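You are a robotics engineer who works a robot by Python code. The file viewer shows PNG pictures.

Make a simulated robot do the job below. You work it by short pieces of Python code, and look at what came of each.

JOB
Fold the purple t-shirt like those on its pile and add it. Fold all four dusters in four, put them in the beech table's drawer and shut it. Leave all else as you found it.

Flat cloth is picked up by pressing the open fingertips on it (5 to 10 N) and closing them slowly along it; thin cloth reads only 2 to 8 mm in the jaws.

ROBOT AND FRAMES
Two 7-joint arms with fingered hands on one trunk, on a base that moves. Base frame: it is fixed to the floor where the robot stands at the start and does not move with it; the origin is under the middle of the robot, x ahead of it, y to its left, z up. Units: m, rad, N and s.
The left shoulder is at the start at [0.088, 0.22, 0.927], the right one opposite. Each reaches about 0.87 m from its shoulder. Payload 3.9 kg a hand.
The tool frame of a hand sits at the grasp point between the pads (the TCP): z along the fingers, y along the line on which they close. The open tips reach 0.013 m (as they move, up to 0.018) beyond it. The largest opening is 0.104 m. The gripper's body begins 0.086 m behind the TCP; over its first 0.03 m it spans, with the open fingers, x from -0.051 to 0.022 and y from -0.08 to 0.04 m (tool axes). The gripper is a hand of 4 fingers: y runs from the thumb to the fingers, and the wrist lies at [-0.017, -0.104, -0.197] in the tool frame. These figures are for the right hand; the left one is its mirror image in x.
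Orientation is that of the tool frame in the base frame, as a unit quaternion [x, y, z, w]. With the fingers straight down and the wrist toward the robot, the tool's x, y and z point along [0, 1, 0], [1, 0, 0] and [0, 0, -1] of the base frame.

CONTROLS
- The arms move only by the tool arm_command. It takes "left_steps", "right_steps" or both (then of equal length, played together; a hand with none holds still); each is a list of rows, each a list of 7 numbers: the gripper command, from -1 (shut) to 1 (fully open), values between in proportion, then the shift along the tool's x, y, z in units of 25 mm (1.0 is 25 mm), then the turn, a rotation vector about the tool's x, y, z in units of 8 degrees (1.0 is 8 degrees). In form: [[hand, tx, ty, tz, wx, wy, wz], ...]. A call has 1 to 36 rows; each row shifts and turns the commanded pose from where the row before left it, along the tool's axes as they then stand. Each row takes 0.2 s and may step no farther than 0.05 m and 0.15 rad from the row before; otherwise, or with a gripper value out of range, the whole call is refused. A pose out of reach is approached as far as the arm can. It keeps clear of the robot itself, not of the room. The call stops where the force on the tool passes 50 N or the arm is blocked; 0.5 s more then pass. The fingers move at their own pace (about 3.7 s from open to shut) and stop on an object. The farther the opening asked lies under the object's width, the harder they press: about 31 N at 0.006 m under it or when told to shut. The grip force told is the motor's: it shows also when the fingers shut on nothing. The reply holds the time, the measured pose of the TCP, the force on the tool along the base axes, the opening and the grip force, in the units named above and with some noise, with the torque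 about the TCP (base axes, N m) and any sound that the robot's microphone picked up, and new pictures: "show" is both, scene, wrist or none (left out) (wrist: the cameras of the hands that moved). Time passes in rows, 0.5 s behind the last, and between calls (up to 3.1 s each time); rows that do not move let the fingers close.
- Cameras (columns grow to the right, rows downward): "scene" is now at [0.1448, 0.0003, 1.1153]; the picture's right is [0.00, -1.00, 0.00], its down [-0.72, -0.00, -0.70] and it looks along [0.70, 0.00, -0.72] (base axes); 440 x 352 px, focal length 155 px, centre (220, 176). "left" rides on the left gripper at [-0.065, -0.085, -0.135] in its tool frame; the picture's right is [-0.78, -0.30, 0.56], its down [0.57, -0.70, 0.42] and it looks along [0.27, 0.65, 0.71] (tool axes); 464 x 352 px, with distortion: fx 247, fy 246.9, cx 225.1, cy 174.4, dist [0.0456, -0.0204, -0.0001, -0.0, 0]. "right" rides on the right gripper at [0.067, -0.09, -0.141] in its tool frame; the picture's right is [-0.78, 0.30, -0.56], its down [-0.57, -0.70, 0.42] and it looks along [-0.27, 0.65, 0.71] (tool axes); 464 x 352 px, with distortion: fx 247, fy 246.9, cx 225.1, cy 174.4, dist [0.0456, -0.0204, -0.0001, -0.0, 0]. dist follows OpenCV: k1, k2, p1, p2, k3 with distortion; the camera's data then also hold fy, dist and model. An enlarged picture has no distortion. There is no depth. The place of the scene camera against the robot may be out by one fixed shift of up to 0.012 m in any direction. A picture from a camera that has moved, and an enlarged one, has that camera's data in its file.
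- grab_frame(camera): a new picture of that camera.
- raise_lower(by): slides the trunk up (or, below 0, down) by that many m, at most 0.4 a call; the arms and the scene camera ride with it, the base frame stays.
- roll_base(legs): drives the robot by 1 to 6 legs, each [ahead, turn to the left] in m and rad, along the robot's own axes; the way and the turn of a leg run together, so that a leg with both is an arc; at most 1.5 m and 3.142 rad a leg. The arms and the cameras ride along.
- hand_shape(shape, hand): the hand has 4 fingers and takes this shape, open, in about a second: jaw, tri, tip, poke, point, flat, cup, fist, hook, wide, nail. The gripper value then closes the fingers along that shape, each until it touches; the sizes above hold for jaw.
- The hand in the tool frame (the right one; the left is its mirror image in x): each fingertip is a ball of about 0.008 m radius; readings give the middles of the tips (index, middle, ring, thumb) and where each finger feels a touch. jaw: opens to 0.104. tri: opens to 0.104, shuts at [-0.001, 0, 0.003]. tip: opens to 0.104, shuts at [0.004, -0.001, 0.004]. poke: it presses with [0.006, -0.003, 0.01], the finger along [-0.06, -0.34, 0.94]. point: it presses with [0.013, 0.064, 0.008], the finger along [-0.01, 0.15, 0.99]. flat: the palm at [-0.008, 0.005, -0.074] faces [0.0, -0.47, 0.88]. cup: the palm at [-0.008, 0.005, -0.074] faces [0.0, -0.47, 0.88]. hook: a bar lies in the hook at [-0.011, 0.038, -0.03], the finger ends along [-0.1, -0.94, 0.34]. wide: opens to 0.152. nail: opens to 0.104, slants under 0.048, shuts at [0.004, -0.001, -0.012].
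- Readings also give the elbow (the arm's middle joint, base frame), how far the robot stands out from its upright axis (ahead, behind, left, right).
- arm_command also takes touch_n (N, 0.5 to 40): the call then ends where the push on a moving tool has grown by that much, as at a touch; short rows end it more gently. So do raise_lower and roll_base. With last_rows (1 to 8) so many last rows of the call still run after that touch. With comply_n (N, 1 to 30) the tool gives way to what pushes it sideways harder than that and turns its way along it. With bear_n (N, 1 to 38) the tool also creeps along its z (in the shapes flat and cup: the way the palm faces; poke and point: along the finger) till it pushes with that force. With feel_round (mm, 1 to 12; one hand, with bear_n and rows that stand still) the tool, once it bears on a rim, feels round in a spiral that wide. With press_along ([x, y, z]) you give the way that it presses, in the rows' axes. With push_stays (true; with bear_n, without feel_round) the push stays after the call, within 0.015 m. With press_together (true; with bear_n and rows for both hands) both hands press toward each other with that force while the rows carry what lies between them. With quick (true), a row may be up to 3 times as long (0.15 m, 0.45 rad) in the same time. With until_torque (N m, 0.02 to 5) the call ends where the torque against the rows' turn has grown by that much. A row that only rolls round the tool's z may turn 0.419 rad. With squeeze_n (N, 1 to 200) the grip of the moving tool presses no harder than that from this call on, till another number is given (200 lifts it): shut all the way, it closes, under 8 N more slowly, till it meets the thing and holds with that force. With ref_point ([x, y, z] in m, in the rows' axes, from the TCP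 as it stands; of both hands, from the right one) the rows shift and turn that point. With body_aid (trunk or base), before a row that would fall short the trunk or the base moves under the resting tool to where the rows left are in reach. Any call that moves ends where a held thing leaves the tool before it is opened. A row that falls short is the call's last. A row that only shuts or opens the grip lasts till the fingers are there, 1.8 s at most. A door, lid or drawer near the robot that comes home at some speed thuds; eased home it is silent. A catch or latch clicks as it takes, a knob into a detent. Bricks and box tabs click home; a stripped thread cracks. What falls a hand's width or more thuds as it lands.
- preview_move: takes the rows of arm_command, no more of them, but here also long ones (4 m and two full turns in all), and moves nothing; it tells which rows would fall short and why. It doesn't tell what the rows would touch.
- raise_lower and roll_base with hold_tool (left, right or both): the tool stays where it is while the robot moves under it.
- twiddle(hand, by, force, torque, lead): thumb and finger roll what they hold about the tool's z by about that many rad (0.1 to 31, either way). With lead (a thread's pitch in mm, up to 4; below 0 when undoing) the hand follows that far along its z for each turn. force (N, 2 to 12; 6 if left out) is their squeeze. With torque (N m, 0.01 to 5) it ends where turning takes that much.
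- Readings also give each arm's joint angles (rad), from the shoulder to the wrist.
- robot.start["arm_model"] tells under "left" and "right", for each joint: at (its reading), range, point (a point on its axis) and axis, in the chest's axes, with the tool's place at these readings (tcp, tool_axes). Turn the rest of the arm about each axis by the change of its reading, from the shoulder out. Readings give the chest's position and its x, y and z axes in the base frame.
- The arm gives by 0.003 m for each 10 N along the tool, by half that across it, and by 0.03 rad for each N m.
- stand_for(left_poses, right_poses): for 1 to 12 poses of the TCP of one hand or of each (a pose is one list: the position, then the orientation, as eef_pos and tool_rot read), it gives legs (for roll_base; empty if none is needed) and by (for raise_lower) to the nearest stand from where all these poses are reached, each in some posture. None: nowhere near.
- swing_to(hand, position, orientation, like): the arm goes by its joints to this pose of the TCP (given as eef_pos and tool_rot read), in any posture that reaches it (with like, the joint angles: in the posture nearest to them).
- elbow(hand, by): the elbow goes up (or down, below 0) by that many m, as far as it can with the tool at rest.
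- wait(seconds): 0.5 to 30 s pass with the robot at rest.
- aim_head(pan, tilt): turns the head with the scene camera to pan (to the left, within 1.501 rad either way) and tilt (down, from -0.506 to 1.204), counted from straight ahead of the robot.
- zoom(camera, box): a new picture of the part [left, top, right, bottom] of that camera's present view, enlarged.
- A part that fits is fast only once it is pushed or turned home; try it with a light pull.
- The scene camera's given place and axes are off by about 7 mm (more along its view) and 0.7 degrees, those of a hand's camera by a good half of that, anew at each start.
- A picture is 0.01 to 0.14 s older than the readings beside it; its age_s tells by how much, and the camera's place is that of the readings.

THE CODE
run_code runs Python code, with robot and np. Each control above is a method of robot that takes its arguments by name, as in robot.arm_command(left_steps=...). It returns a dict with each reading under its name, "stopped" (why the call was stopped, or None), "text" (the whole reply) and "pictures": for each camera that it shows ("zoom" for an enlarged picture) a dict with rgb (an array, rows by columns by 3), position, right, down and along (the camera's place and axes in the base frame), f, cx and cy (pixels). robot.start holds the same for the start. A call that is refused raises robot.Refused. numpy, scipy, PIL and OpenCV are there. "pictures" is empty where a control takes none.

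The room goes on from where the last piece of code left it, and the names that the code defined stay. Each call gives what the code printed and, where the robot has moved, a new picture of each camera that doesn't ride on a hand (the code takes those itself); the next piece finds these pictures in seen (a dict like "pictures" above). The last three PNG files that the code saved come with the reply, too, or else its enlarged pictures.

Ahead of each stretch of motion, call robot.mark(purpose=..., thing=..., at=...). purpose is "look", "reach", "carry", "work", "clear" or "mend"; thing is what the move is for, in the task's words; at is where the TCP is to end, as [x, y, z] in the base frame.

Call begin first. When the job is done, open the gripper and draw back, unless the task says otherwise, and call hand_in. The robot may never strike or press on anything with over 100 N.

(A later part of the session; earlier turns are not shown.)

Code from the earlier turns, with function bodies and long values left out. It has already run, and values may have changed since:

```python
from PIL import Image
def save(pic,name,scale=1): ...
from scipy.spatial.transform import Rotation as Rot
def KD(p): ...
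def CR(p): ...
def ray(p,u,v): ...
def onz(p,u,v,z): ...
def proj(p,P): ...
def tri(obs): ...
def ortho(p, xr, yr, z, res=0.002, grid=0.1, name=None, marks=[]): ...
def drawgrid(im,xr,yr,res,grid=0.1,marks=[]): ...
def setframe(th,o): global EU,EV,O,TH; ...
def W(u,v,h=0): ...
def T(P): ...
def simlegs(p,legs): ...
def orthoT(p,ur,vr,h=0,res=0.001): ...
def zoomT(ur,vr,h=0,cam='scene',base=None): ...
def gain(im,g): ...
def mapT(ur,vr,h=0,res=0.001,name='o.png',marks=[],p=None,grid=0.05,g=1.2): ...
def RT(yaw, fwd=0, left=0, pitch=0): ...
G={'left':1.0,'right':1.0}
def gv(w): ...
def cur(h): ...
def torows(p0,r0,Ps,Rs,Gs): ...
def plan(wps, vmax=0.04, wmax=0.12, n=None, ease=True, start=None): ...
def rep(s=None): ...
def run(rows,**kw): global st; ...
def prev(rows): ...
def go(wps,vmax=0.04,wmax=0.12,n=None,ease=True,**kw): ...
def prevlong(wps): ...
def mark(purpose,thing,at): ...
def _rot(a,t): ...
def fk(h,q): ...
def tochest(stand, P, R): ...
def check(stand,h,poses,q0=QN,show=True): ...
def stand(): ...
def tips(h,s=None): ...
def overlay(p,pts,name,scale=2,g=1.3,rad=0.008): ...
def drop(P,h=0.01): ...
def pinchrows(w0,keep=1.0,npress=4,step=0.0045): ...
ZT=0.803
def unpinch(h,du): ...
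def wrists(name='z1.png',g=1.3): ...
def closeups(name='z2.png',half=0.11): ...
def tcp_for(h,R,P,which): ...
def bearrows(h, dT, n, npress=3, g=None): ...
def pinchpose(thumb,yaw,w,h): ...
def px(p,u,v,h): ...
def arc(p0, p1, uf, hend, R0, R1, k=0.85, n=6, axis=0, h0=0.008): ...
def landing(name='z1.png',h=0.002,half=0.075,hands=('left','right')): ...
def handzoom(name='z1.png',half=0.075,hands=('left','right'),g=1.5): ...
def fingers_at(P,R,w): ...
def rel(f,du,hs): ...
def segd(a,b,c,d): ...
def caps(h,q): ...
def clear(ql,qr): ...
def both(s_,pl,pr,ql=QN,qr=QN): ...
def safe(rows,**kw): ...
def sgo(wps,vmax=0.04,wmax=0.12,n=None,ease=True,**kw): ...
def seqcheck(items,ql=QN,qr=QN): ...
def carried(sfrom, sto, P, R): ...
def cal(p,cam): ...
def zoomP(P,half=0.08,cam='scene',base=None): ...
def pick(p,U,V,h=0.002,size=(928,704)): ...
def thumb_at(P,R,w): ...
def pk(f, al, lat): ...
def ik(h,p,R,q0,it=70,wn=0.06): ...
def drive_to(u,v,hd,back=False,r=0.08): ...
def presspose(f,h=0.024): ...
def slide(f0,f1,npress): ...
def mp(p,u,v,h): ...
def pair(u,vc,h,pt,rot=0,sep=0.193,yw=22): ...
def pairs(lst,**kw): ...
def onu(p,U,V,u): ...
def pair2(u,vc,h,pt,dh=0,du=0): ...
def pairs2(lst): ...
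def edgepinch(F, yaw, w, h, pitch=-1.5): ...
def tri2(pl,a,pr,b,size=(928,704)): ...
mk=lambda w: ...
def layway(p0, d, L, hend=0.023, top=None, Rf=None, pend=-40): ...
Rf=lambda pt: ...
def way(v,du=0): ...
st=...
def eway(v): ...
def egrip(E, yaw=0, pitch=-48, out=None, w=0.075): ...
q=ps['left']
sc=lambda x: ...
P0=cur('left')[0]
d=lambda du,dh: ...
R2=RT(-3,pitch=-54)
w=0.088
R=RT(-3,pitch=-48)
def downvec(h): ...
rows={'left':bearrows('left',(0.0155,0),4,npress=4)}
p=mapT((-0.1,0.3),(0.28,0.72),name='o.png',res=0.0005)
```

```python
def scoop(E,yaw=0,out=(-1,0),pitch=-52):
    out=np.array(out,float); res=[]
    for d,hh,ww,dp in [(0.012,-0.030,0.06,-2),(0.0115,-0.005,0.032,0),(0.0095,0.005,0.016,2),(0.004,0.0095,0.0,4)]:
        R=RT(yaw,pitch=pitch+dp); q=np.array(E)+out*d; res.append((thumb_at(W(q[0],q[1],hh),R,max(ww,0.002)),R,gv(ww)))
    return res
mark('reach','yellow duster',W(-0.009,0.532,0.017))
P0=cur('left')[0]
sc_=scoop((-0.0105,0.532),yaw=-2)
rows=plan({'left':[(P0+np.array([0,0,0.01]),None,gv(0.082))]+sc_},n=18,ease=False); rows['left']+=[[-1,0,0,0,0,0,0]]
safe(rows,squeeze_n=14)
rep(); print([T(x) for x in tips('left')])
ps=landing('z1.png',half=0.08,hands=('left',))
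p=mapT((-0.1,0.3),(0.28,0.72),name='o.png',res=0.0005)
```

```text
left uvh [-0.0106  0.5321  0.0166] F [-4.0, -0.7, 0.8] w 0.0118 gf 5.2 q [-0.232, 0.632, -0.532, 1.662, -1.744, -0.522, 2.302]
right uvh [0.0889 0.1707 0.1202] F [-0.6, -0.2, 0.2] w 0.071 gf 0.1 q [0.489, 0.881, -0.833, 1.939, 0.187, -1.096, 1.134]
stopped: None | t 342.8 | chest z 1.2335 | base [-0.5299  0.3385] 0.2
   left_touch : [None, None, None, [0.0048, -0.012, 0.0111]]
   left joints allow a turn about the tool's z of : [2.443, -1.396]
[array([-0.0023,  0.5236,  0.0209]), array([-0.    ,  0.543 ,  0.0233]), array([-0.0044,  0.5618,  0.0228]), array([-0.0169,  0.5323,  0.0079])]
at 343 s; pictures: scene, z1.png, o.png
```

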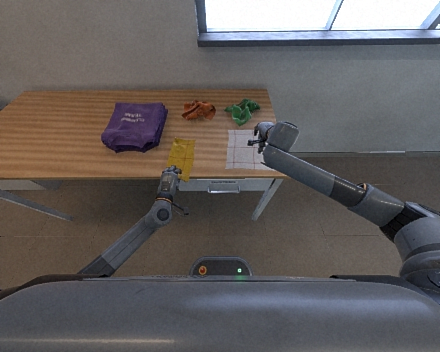

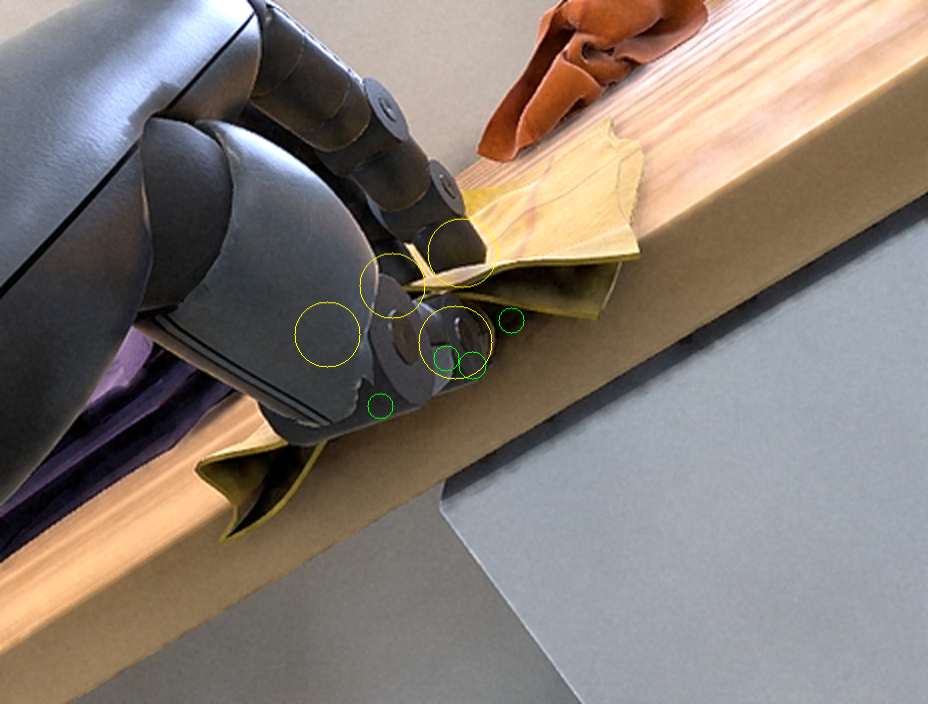

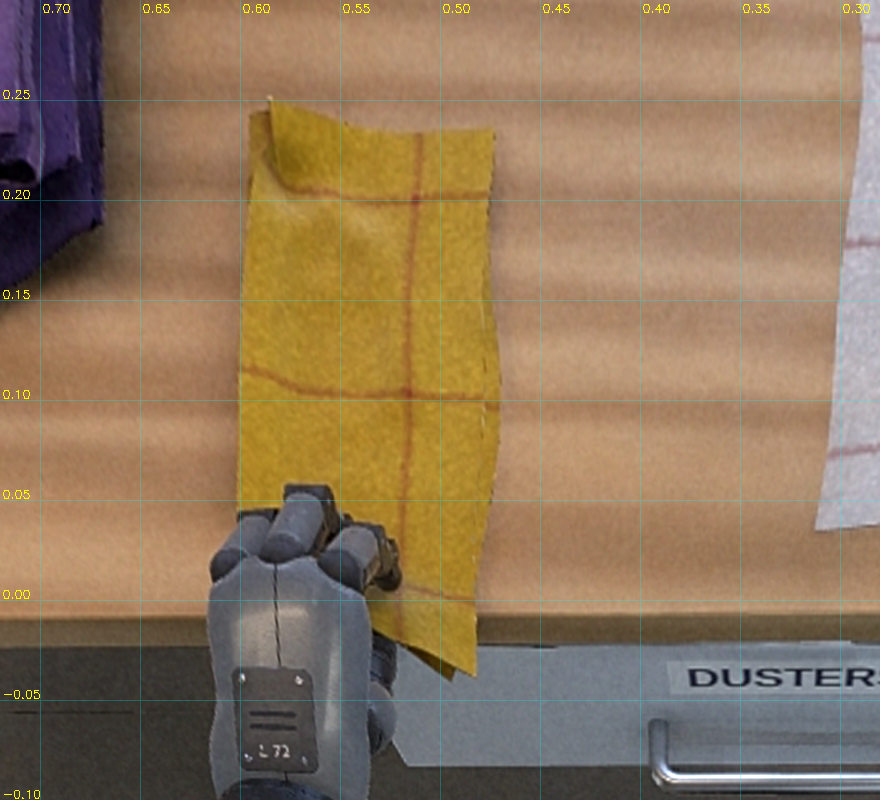

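```python
P0,R_=cur('left')
rows=plan({'left':[(P0+(W(0.001,0,0.005)-W(0,0,0)),None,-1)]},n=2); rows['left']+=[[-1,0,0,0,0,0,0]]*2
run(rows,squeeze_n=14)
rep(); print([T(x) for x in tips('left')])
ps=landing('z1.png',half=0.06,hands=('left',))
```

```text
left uvh [-0.009   0.5323  0.0198] F [0.2, -0.7, 0.1] w 0.0086 gf 8.9 q [-0.237, 0.628, -0.524, 1.676, -1.73, -0.513, 2.279]
right uvh [0.0899 0.1705 0.1195] F [-0.4, -0.1, 0.2] w 0.071 gf 0.1 q [0.489, 0.881, -0.833, 1.939, 0.187, -1.096, 1.134]
stopped: stopped in row 2 (left hand): the held thing left the tool; the commanded pose is now the measured one | t 344.4 | chest z 1.2334 | base [-0.5298  0.3385] 0.2
   stopped in row 2 (left hand) : the held thing left the tool; the commanded pose is now the measured one
   left joints allow a turn about the tool's z of : [2.443, -1.396]
[array([-0.0019,  0.5248,  0.0235]), array([0.0007, 0.5424, 0.0246]), array([-0.0028,  0.5622,  0.0242]), array([-0.0136,  0.5316,  0.0133])]
at 345 s; pictures: scene, z1.png
```

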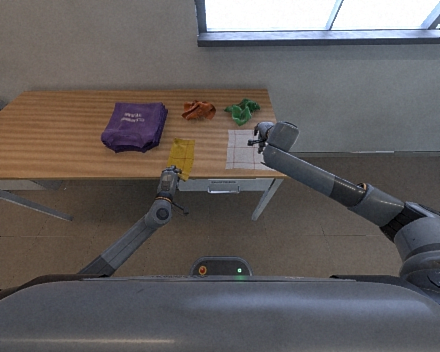

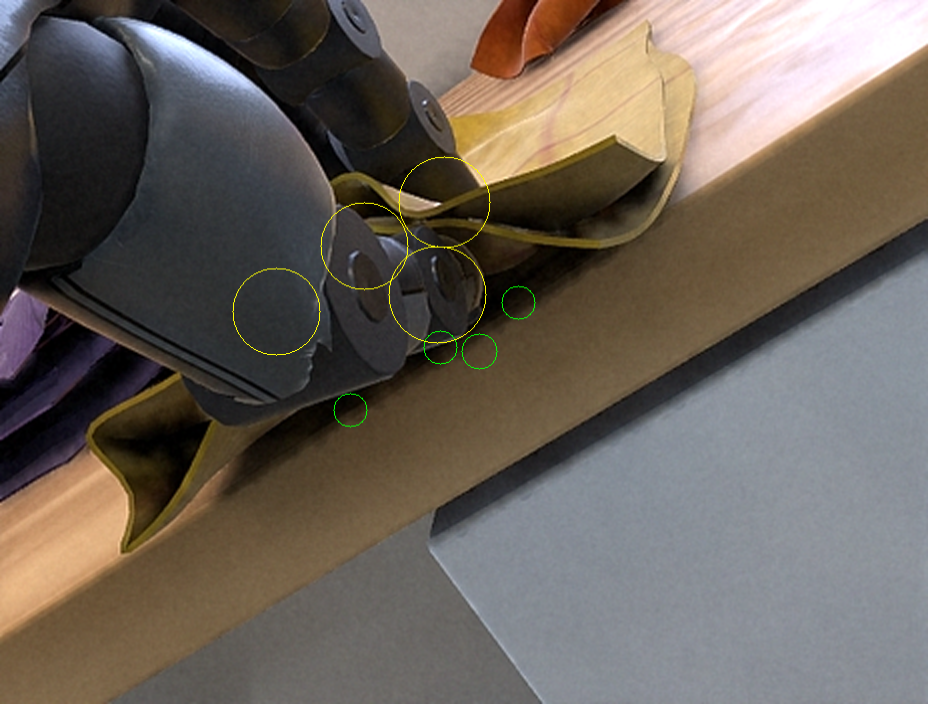

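```python
mark('work','yellow duster',W(0.202,0.527,0.027))
wps=[(W(0.03,0.531,0.058),RT(-2,pitch=-40),-1),(W(0.075,0.53,0.09),RT(-2,pitch=-25),-1),(W(0.115,0.529,0.093),RT(-2,pitch=-10),-1),(W(0.16,0.528,0.065),RT(-2,pitch=2),-1)]
rows=plan({'left':wps},vmax=0.018); rows['left']=[[-1,0,0,0,0,0,0]]+rows['left']
safe(rows,squeeze_n=14)
rep()
ps=landing('z1.png',half=0.12,hands=('left',))
p=mapT((-0.05,0.3),(0.35,0.72),name='o.png',res=0.0005)
```

```text
left uvh [0.1603 0.5279 0.0646] F [-0.1, 0.1, 0.0] w 0.0022 gf 13.5 q [0.672, 0.644, -0.752, 1.438, 0.522, -1.082, 0.737]
right uvh [0.0898 0.1707 0.1195] F [-0.4, -0.1, 0.2] w 0.071 gf 0.0 q [0.489, 0.88, -0.833, 1.939, 0.187, -1.096, 1.134]
stopped: None | t 348.9 | chest z 1.2335 | base [-0.5299  0.3385] 0.2
   left joints allow a turn about the tool's z of : [1.396, -1.571]
at 349 s; pictures: scene, z1.png, o.png
```

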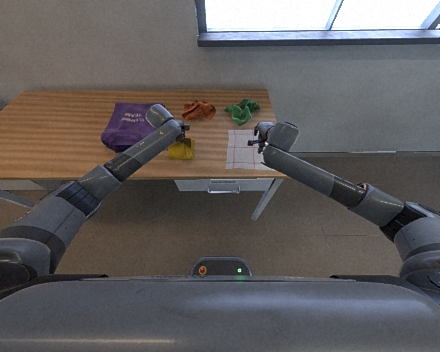

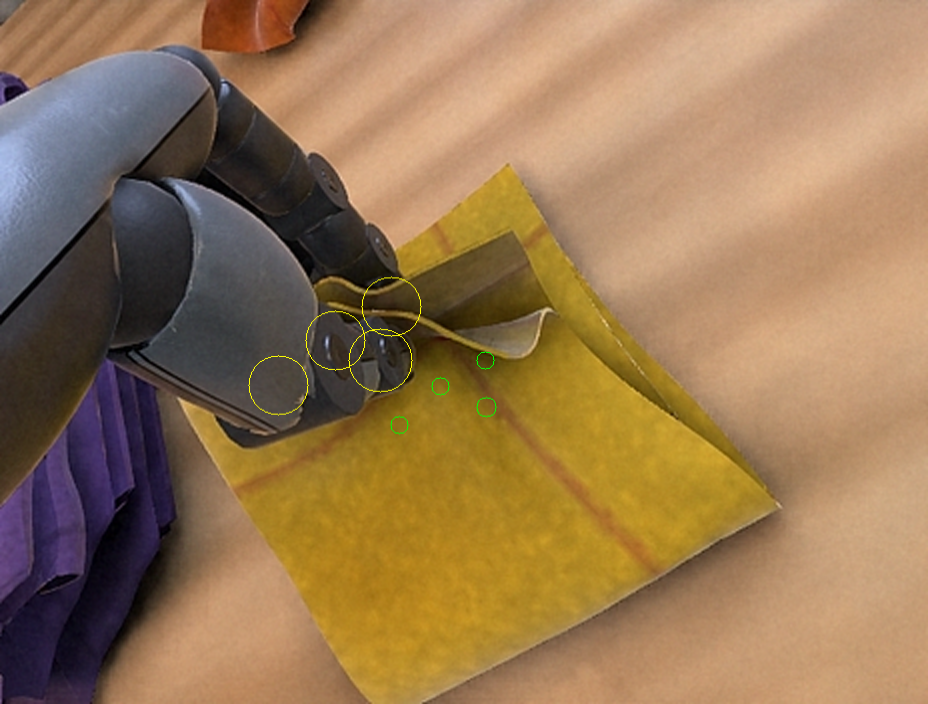

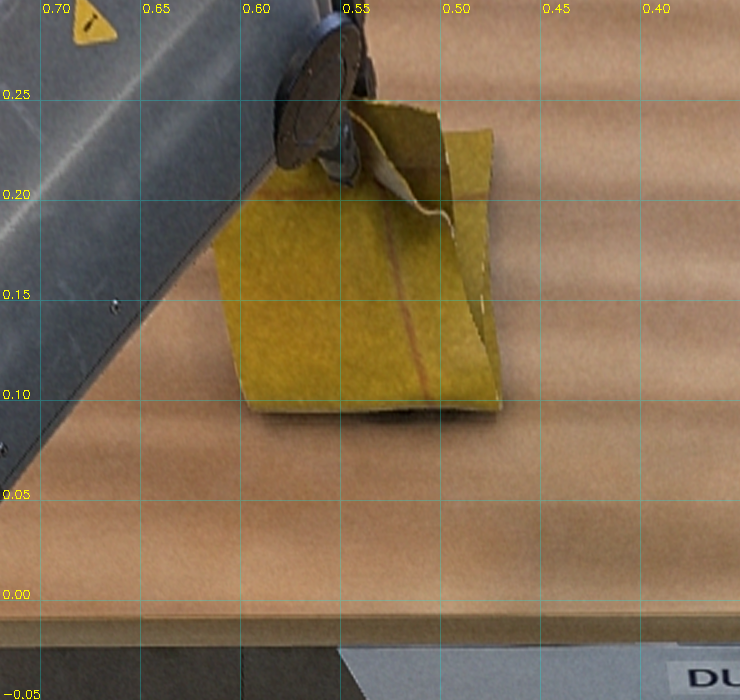

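```python
Re=RT(-2,pitch=10)
sgo({'left':[(W(0.186,0.527,0.042),RT(-2,pitch=7),-1),(W(0.2,0.527,0.028),Re,-1)]},vmax=0.015)
th=T(tips('left')[3]); print(th)
mark('clear','yellow duster',W(0.25,0.52,0.07))
Rb=RT(-2,pitch=0)
wps=[(thumb_at(W(th[0],th[1],th[2]),Re,0.018),Re,gv(0.018)),(thumb_at(W(th[0]+0.012,th[1]-0.003,th[2]),Rb,0.036),Rb,gv(0.036)),(thumb_at(W(th[0]+0.028,th[1]-0.008,th[2]+0.008),Rb,0.045),Rb,gv(0.045)),(thumb_at(W(th[0]+0.02,th[1]-0.008,th[2]+0.06),RT(-2,pitch=-8),0.055),RT(-2,pitch=-8),gv(0.055))]
sgo({'left':wps},vmax=0.018)
rep()
ps=landing('z1.png',half=0.12,hands=('left',))
p=mapT((-0.05,0.3),(0.35,0.72),name='o.png',res=0.0005)
```

```text
[0.1936 0.5268 0.0289]
left uvh [0.2471 0.519  0.0957] F [0.0, 0.1, -0.3] w 0.0528 gf 0.0 q [0.846, 0.532, -0.796, 1.124, 0.454, -0.853, 0.728]
right uvh [0.0896 0.1707 0.1196] F [0.0, -0.2, -0.2] w 0.071 gf 0.0 q [0.489, 0.88, -0.833, 1.939, 0.185, -1.094, 1.134]
stopped: None | t 353.7 | chest z 1.2339 | base [-0.5299  0.3385] 0.2
   left joints allow a turn about the tool's z of : [0.873, -1.222]
at 354 s; pictures: scene, z1.png, o.png
```

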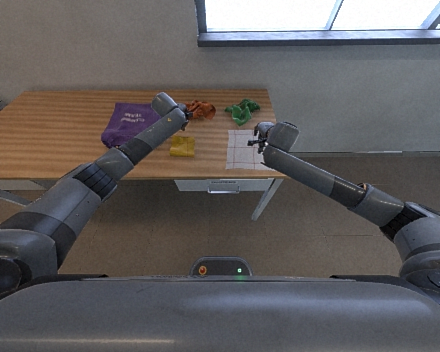

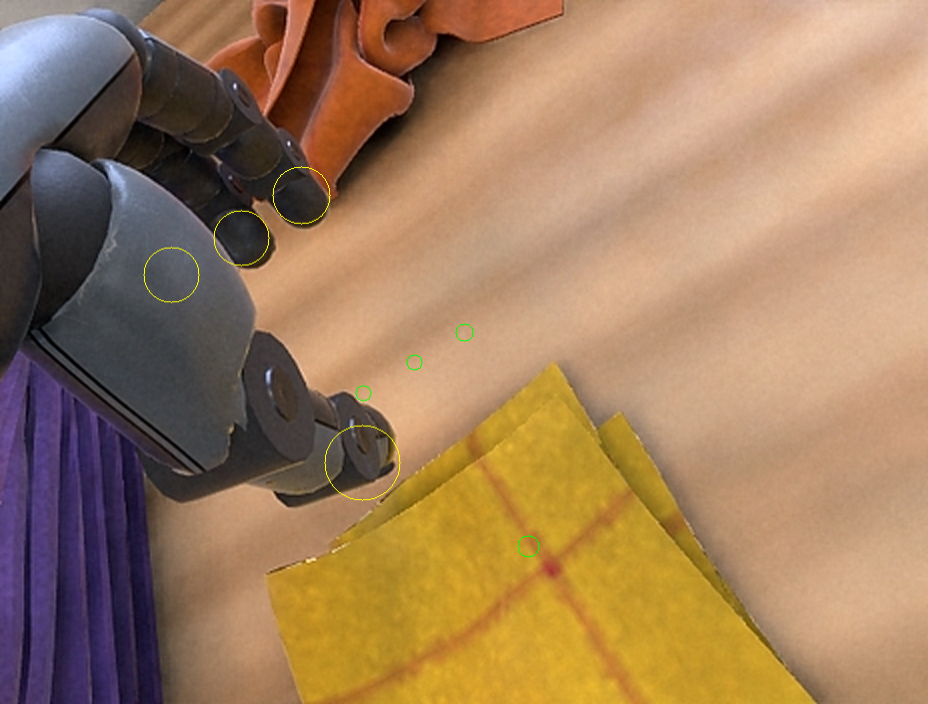

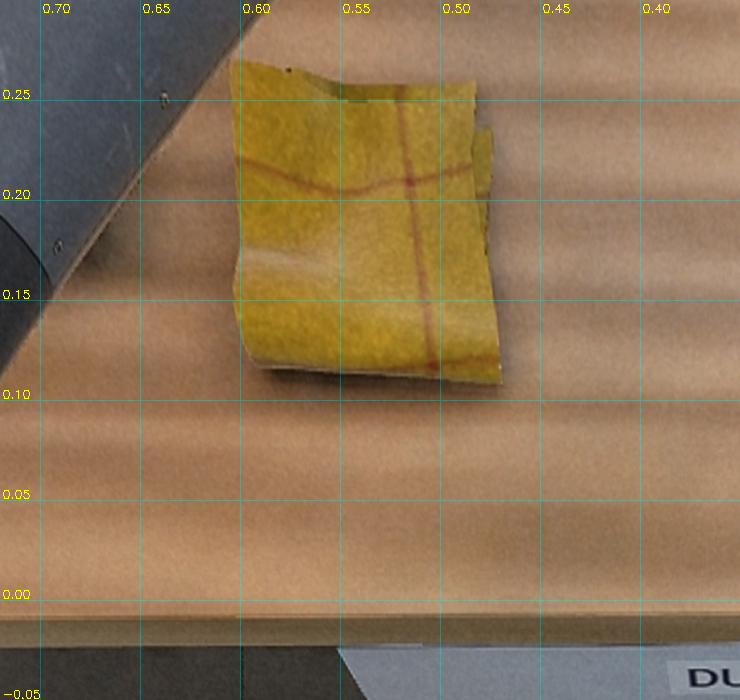

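```python
w=0.104
RLs=RT(-8,pitch=-28); RRs=RT(-1,pitch=-28)
PLs=fingers_at(W(0.078,0.284,0.035),RLs,w); PRs=fingers_at(W(0.068,0.062,0.035),RRs,w)
print(T(PLs),T(PRs),T(PLs+RLs.apply([0,-0.06,0.001])),T(PRs+RRs.apply([0,-0.06,0.001])))
S=(-0.53,0.3385,0.2,1.2339)
ql=np.array(st['left_joint angles']); qr=np.array(st['right_joint angles'])
seqcheck([('mid',S,(W(0.12,0.4,0.11),RT(-5,pitch=-15)),(W(0.05,0.1,0.11),RT(0,pitch=-20))),('start',S,(PLs,RLs),(PRs,RRs)),('end',S,(W(-0.02,0.417,-0.015),RT(-5,pitch=-40)),(W(-0.02,0.195,-0.015),RT(2,pitch=-40))),
 ('scoop',S,(W(0,0.417,0),RT(-5,pitch=-54)),(W(0,0.195,0),RT(2,pitch=-54))),('top',S,(W(0.1,0.417,0.1),RT(-3,pitch=-20)),(W(0.1,0.195,0.1),RT(2,pitch=-20))),('far',S,(W(0.21,0.417,0.025),RT(0,pitch=8)),(W(0.21,0.195,0.025),RT(0,pitch=8)))],ql,qr)
mark('reach','white duster',PLs)
sgo({'left':[(W(0.13,0.41,0.115),RT(-5,pitch=-16),gv(0.08)),(PLs+np.array([0,0,0.05]),RLs,gv(w)),(PLs,RLs,gv(w))],
     'right':[(W(0.05,0.10,0.11),RT(0,pitch=-20),gv(0.09)),(PRs+np.array([0,0,0.05]),RRs,gv(w)),(PRs,RRs,gv(w))]},vmax=0.035)
rep()
for h in ('left','right'): print([T(x) for x in tips(h)])
ps=landing('z1.png',half=0.12)
p=mapT((-0.05,0.36),(-0.03,0.5),name='o.png',res=0.0006)
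```

```text
[0.0237 0.2916 0.0104] [0.0132 0.063  0.0104] [-0.0283  0.2989 -0.0187] [-0.0393  0.0639 -0.0187]
mid      err 0.000 mg 0.75 0.46 arm 0.142 tor 0.121 [ 0.47  0.35 -0.69  1.67 -0.06 -1.11  0.84] [ 0.13  0.98 -0.62  2.05 -0.03 -0.88  1.15]
start    err 0.000 mg 0.43 0.73 arm 0.063 tor -0.021 [ 0.05  0.03 -0.78  1.47 -0.93 -0.71  1.16] [-0.18  0.77 -0.5   1.78 -0.67 -0.48  1.44]
end      err 0.000 mg 0.72 0.84 arm 0.058 tor 0.017 [-0.21  0.32 -0.62  1.58 -1.59 -0.47  1.87] [-0.25  0.44 -0.56  1.63 -1.57 -0.46  1.97]
scoop    err 0.000 mg 0.67 0.60 arm 0.059 tor 0.045 [-0.07  0.41 -0.71  1.44 -1.93 -0.69  2.33] [-0.11  0.54 -0.67  1.49 -1.87 -0.71  2.4 ]
top      err 0.000 mg 0.63 0.69 arm 0.050 tor 0.075 [ 0.27  0.23 -0.58  1.73 -0.28 -1.01  0.76] [ 0.27  0.53 -0.62  1.82 -0.13 -0.98  0.89]
far      err 0.000 mg 0.48 0.65 arm 0.038 tor 0.149 [ 0.97  0.08 -0.56  0.64  0.33 -1.    0.59] [ 0.88  0.24 -0.58  0.81  0.43 -1.03  0.53]
left uvh [0.0237 0.2906 0.0119] F [0.3, -0.4, 0.1] w 0.1024 gf 0.0 q [0.365, 0.344, -1.14, 1.531, -0.696, -0.956, 1.511]
right uvh [0.0134 0.063  0.0104] F [0.0, 0.0, 0.1] w 0.0998 gf 0.1 q [-0.148, 0.834, -0.56, 1.78, -0.709, -0.501, 1.557]
stopped: None | t 356.8 | chest z 1.2339 | base [-0.5299  0.3385] 0.2
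   left joints allow a turn about the tool's z of : [3.665, -0.873]
   right joints allow a turn about the tool's z of : [2.094, -5.76]
[array([0.071 , 0.2719, 0.0348]), array([0.0782, 0.2941, 0.0357]), array([0.0816, 0.318 , 0.0396]), array([-0.0284,  0.2979, -0.0173])]
[array([0.0673, 0.0742, 0.0353]), array([0.0683, 0.0514, 0.0354]), array([0.0662, 0.027 , 0.0383]), array([-0.039 ,  0.0639, -0.0191])]
at 357 s; pictures: scene, z1.png, o.png
```

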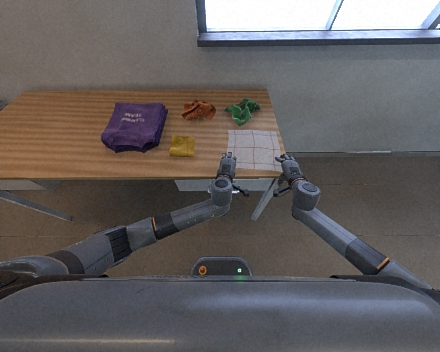

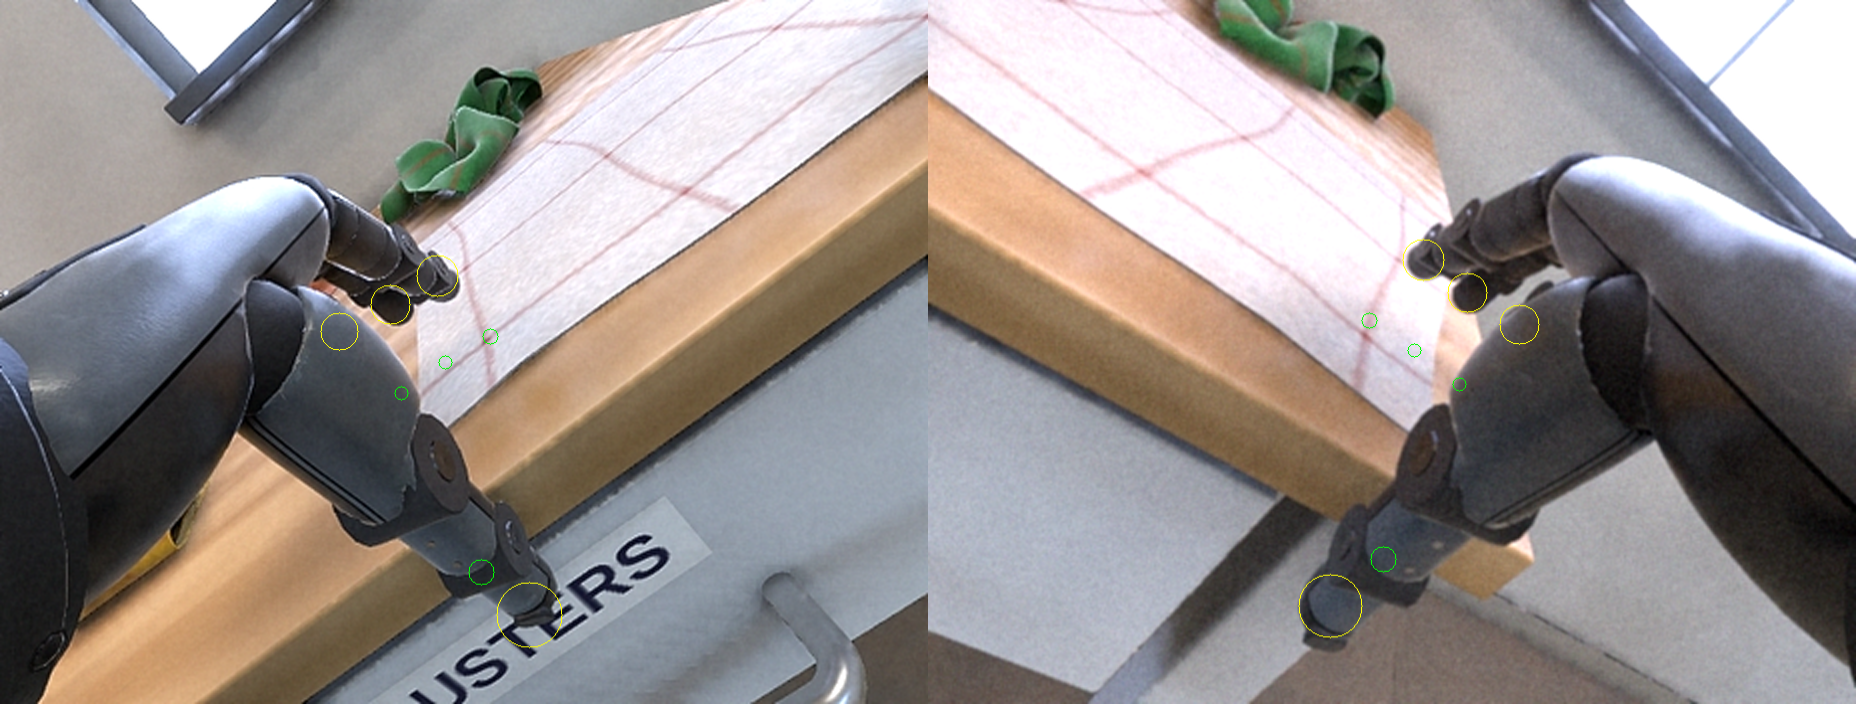

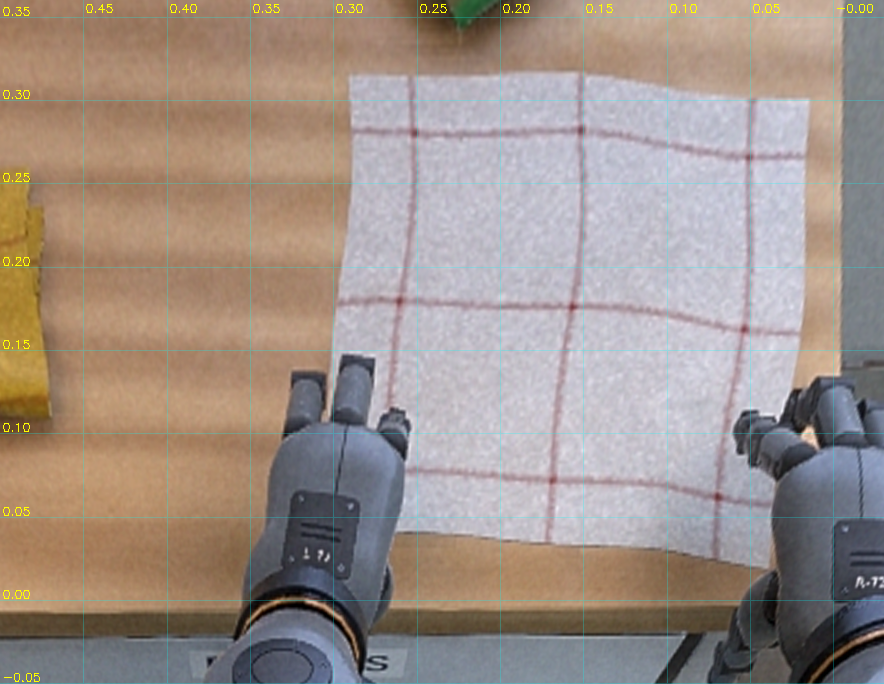

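```python
def shift(h,du=0,dv=0,dh=0): return cur(h)[0]+(W(du,dv,dh)-W(0,0,0))
sgo({'left':[(shift('left',0,0,-0.0235),None,None)],'right':[(shift('right',0,0,-0.0235),None,None)]},n=3)
mark('work','white duster',shift('left',-0.072,0.133))
rl=cur('left')[1]; rr=cur('right')[1]; Z=lambda a:Rot.from_euler('z',a,degrees=True)
rows=plan({'left':[(shift('left',-0.072,0.133),Z(4)*rl,None)],'right':[(shift('right',-0.055,0.1325),Z(4)*rr,None)]},vmax=0.016)
for h in rows: rows[h]=[[G[h],0,0,0,0,0,0]]*4+rows[h]
safe(rows,bear_n=3.5,press_along=downvec('left'))
rep()
for h in ('left','right'): print([T(x) for x in tips(h)])
ps=landing('z1.png',half=0.12)
p=mapT((-0.08,0.33),(0.08,0.62),name='o.png',res=0.0006)
```

```text
left uvh [-0.0494  0.4234 -0.0157] F [-0.1, -1.3, 3.8] w 0.1018 gf 0.1 q [0.073, 0.702, -1.075, 1.806, -0.887, -0.897, 1.691]
right uvh [-0.0425  0.1961 -0.0183] F [0.5, -0.9, 3.8] w 0.0998 gf 0.0 q [-0.218, 0.559, -0.705, 1.803, -0.963, -0.613, 1.478]
stopped: None | t 361.5 | chest z 1.233 | base [-0.5299  0.3385] 0.2
   left joints allow a turn about the tool's z of : [4.538, -1.571]
   right joints allow a turn about the tool's z of : [1.222, -6.109]
[array([0.0029, 0.4076, 0.0102]), array([0.0055, 0.43  , 0.0083]), array([0.0062, 0.4549, 0.0124]), array([-0.1016,  0.4269, -0.0453])]
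[array([0.0104, 0.2109, 0.0069]), array([0.0128, 0.1882, 0.007 ]), array([0.0123, 0.1638, 0.01  ]), array([-0.0947,  0.1935, -0.0481])]
at 362 s; pictures: scene, z1.png, o.png
```

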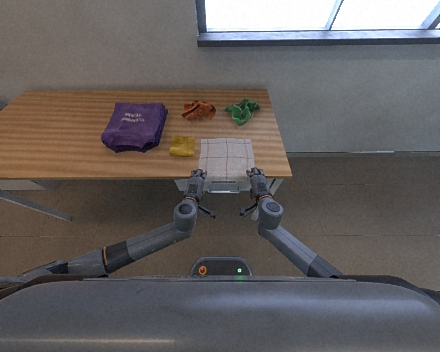

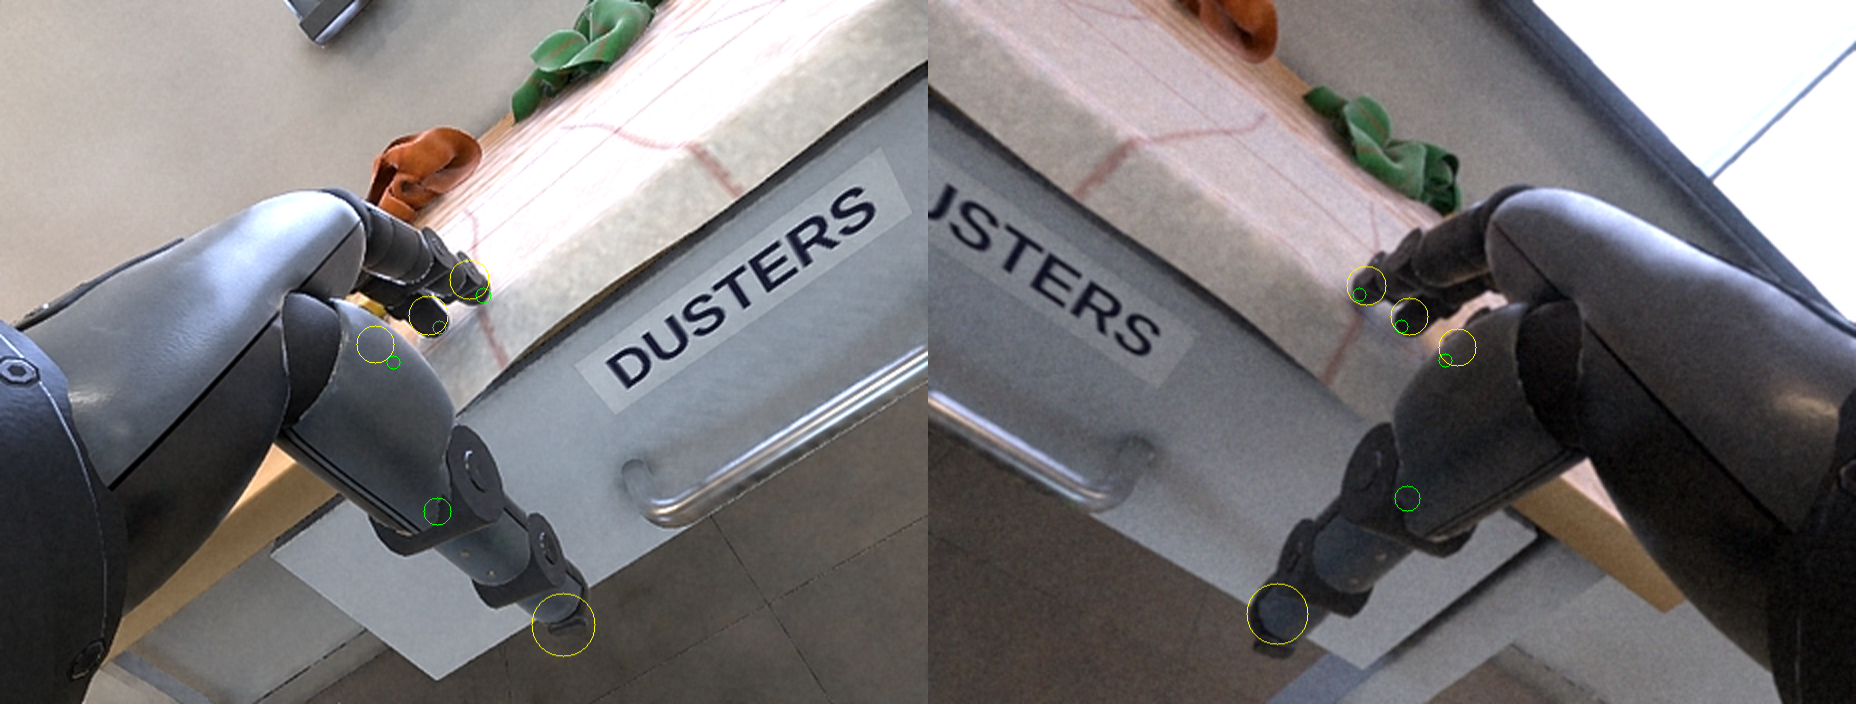

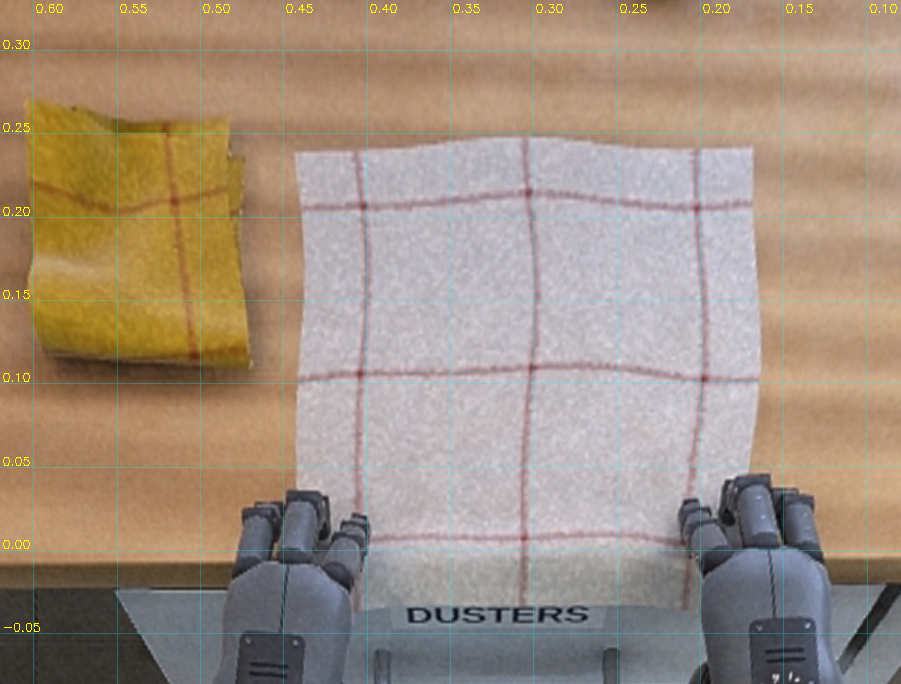

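```python
def scoop(E,yaw=0,out=(-1,0),pitch=-52,dh=0):
    out=np.array(out,float); res=[]
    for d,hh,ww,dp in [(0.0125,-0.034,0.06,-3),(0.012,-0.005,0.032,0),(0.011,0.006,0.016,2),(0.006,0.013,0.0,4)]:
        R=RT(yaw,pitch=pitch+dp); q=np.array(E)+out*d; res.append((thumb_at(W(q[0],q[1],hh+dh),R,max(ww,0.002)),R,gv(ww)))
    return res
sl=scoop((-0.0105,0.417),yaw=-3); sr=scoop((-0.0105,0.197),yaw=3,dh=-0.002)
mark('reach','white duster',sl[-1][0])
def mid(v,y):
    R=RT(y,pitch=-44); return (thumb_at(W(-0.052,v,-0.043),R,0.08),R,gv(0.08))
sgo({'left':[(shift('left',0,0,0.008),None,gv(0.1)),mid(0.42,-3),sl[0]],'right':[(shift('right',0,0,0.008),None,gv(0.1)),mid(0.196,3),sr[0]]},vmax=0.015,wmax=0.09)
rep()
for h in ('left','right'): print([T(x) for x in tips(h)])
handzoom(half=0.06)
```

```text
left uvh [-0.0024  0.416  -0.004 ] F [-0.1, -0.7, 0.1] w 0.0608 gf 0.1 q [0.175, 0.588, -1.11, 1.433, -1.513, -1.019, 2.255]
right uvh [-0.0025  0.1972 -0.0059] F [0.0, -0.1, 0.0] w 0.0614 gf 0.1 q [-0.073, 0.579, -0.735, 1.473, -1.854, -0.754, 2.424]
stopped: None | t 363.9 | chest z 1.2329 | base [-0.5299  0.3385] 0.2
   left joints allow a turn about the tool's z of : [2.618, -1.92]
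   right joints allow a turn about the tool's z of : [1.571, -5.76]
[array([0.0216, 0.4046, 0.024 ]), array([0.0242, 0.4261, 0.0251]), array([0.0212, 0.4472, 0.0267]), array([-0.0226,  0.4171, -0.0371])]
[array([0.0221, 0.2083, 0.0226]), array([0.0236, 0.1884, 0.0236]), array([0.0226, 0.1657, 0.0252]), array([-0.0222,  0.1964, -0.0373])]
at 364 s; pictures: scene, z1.png
```

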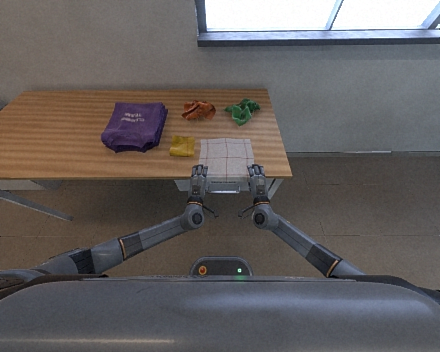

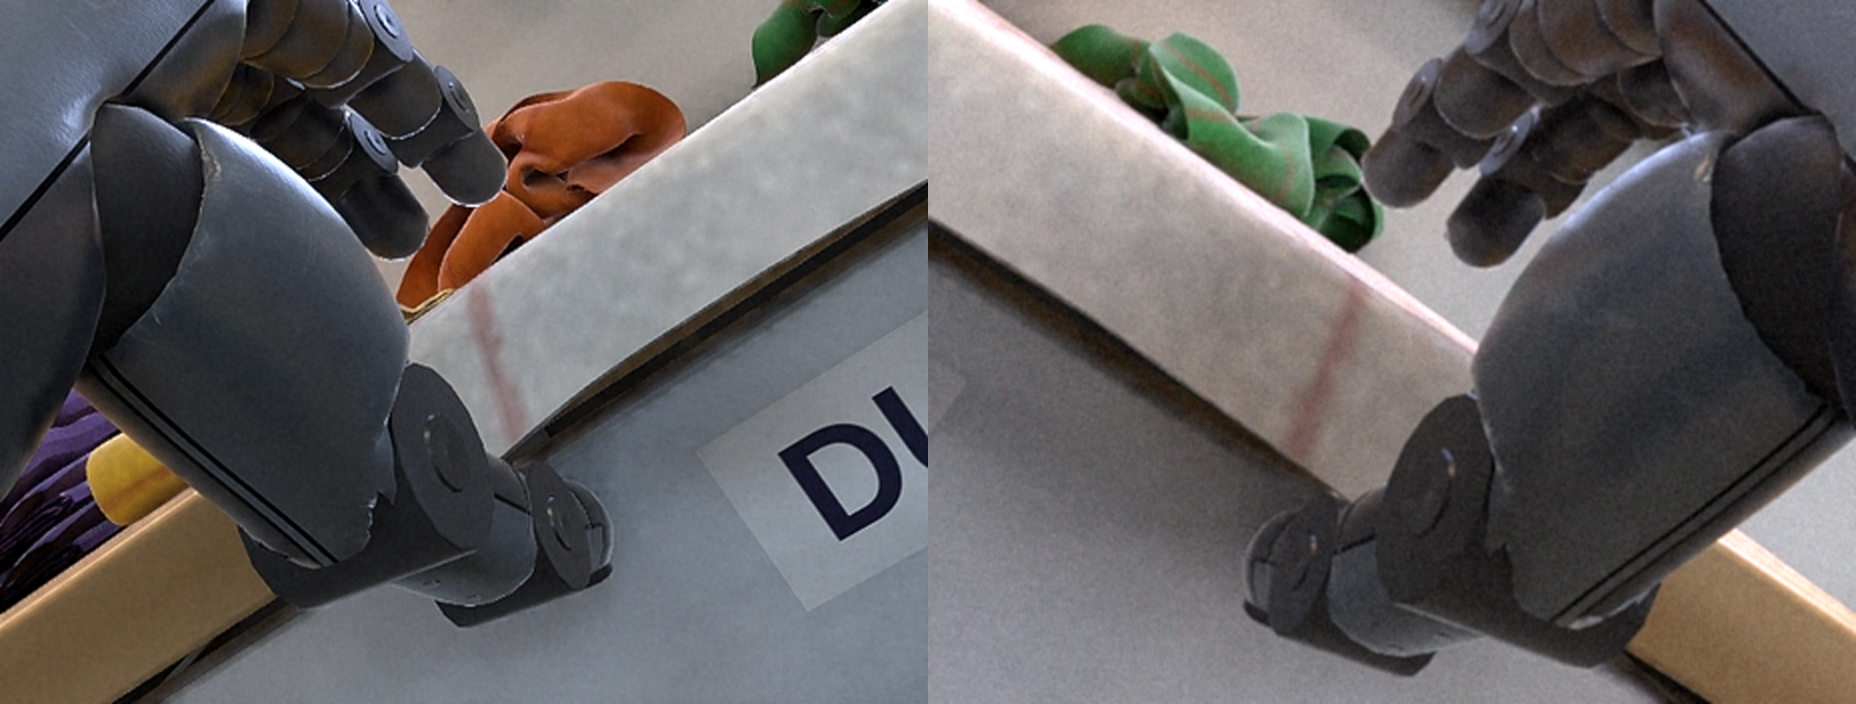

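```python
ql_=zoomP(cur('left')[0],0.06,cam='left'); qr_=zoomP(cur('right')[0],0.06,cam='right')
p=zoomP(W(-0.02,0.305,-0.01),0.15); im=overlay(p,[],None,scale=3,g=1.2); print(im.shape); Image.fromarray(im).save('z2.png')
s_=lambda q,x:(x[0]*q['rgb'].shape[1]/928,x[1]*q['rgb'].shape[0]/704)
for nm,q,x in [('L tip',ql_,(520,437)),('L top',ql_,(477,280)),('R tip',qr_,(369,452)),('R top',qr_,(436,278))]:
    print(nm,[onu(q,*s_(q,x),u) for u in (-0.01,-0.02,-0.03)])
```

```text
(1056, 1320, 3)
L tip [array([-0.01  ,  0.4167, -0.02  ]), array([-0.02  ,  0.4132, -0.0184]), array([-0.03  ,  0.4096, -0.0168])]
L top [array([-0.01  ,  0.4078,  0.0046]), array([-0.02  ,  0.4048,  0.0046]), array([-0.03  ,  0.4019,  0.0047])]
R tip [array([-0.01  ,  0.2034, -0.0261]), array([-0.02  ,  0.2065, -0.0243]), array([-0.03  ,  0.2097, -0.0225])]
R top [array([-0.01  ,  0.2105,  0.0024]), array([-0.02  ,  0.2132,  0.0025]), array([-0.03  ,  0.2159,  0.0025])]
at 364 s; pictures: z2.png
```

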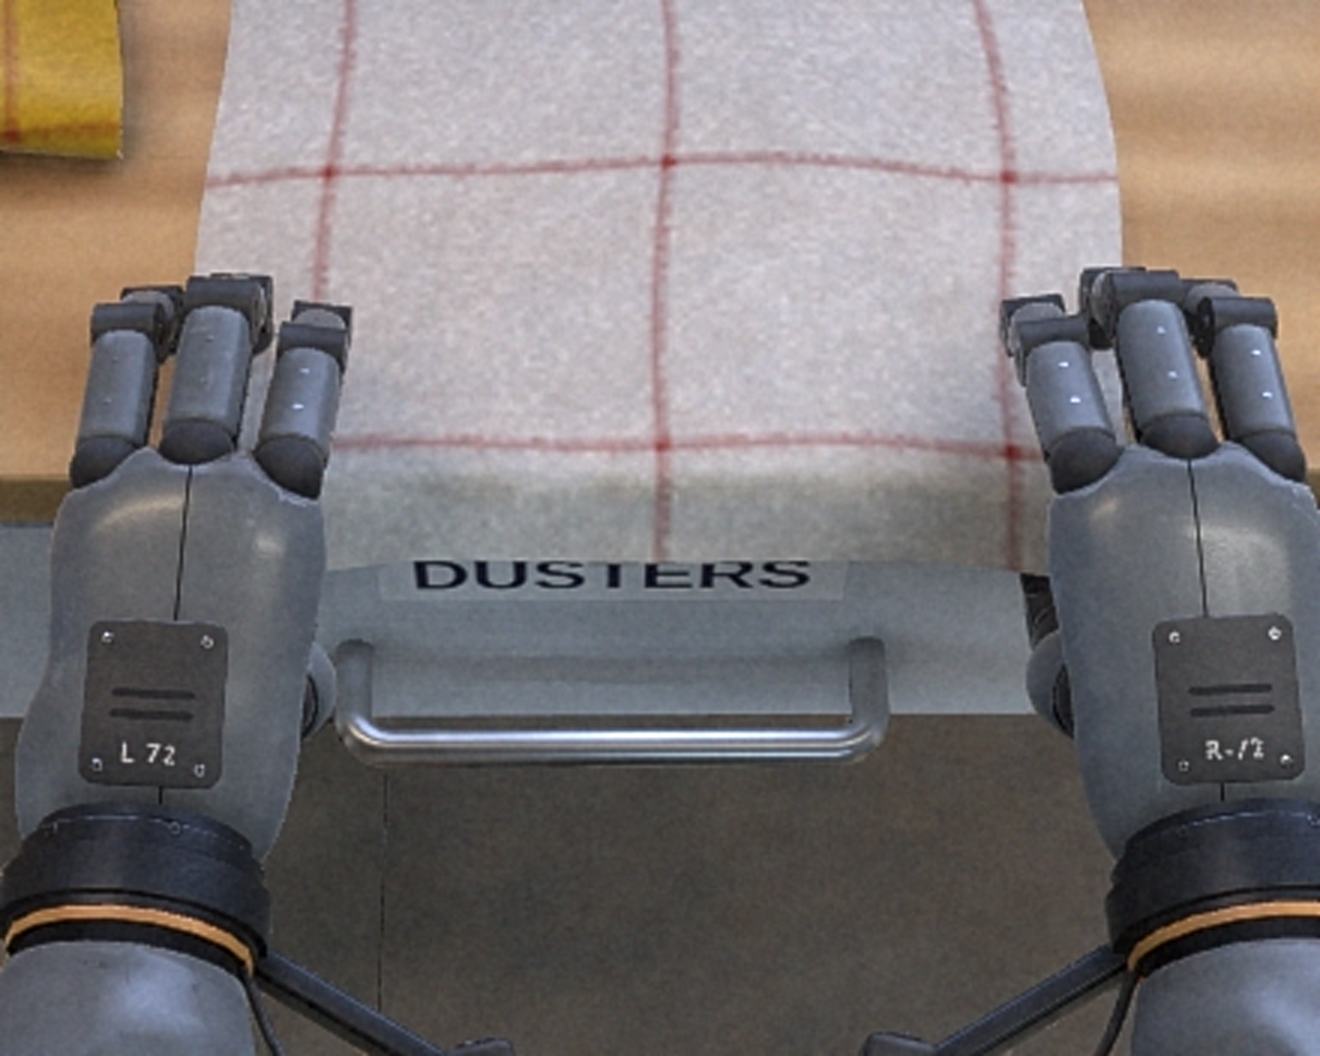

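```python
def scoop(E,yaw=0,out=(-1,0),pitch=-52,dh=0):
    out=np.array(out,float); res=[]
    for d,hh,ww,dp in [(0.0125,-0.034,0.06,-3),(0.0115,-0.027,0.053,-3),(0.0145,-0.014,0.04,-2),(0.0145,-0.004,0.03,0),(0.012,0.006,0.017,2),(0.006,0.013,0.0,4)]:
        R=RT(yaw,pitch=pitch+dp); q=np.array(E)+out*d; res.append((thumb_at(W(q[0],q[1],hh+dh),R,max(ww,0.002)),R,gv(ww)))
    return res
sl=scoop((-0.0105,0.417),yaw=-3); sr=scoop((-0.0105,0.197),yaw=3,dh=-0.002)
rows=plan({'left':sl[1:],'right':sr[1:]},n=14,ease=False)
for h in rows: rows[h]+=[[-1,0,0,0,0,0,0]]
safe(rows,squeeze_n=12)
rep()
for h in ('left','right'): print([T(x) for x in tips(h)])
handzoom(half=0.06)
p=mapT((-0.08,0.33),(0.08,0.62),name='o.png',res=0.0006)
```

```text
left uvh [-0.012   0.4167  0.0207] F [0.1, -0.5, -0.1] w 0.0 gf 10.5 q [0.117, 0.641, -1.061, 1.627, -1.356, -0.949, 2.054]
right uvh [-0.0118  0.1982  0.0184] F [-0.3, -0.3, 0.0] w 0.0 gf 6.3 q [-0.168, 0.579, -0.661, 1.655, -1.67, -0.618, 2.175]
stopped: None | t 367.8 | chest z 1.2329 | base [-0.5299  0.3385] 0.2
   left joints allow a turn about the tool's z of : [4.014, -1.745]
   right joints allow a turn about the tool's z of : [1.396, -2.618]
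[array([-0.0061,  0.4094,  0.02  ]), array([-0.0049,  0.427 ,  0.0187]), array([-0.0095,  0.4456,  0.0203]), array([-0.0147,  0.4168,  0.0115])]
[array([-0.0063,  0.2053,  0.0176]), array([-0.0048,  0.1872,  0.0173]), array([-0.0082,  0.1688,  0.0188]), array([-0.015 ,  0.1976,  0.0079])]
at 369 s; pictures: scene, z1.png, o.png
```

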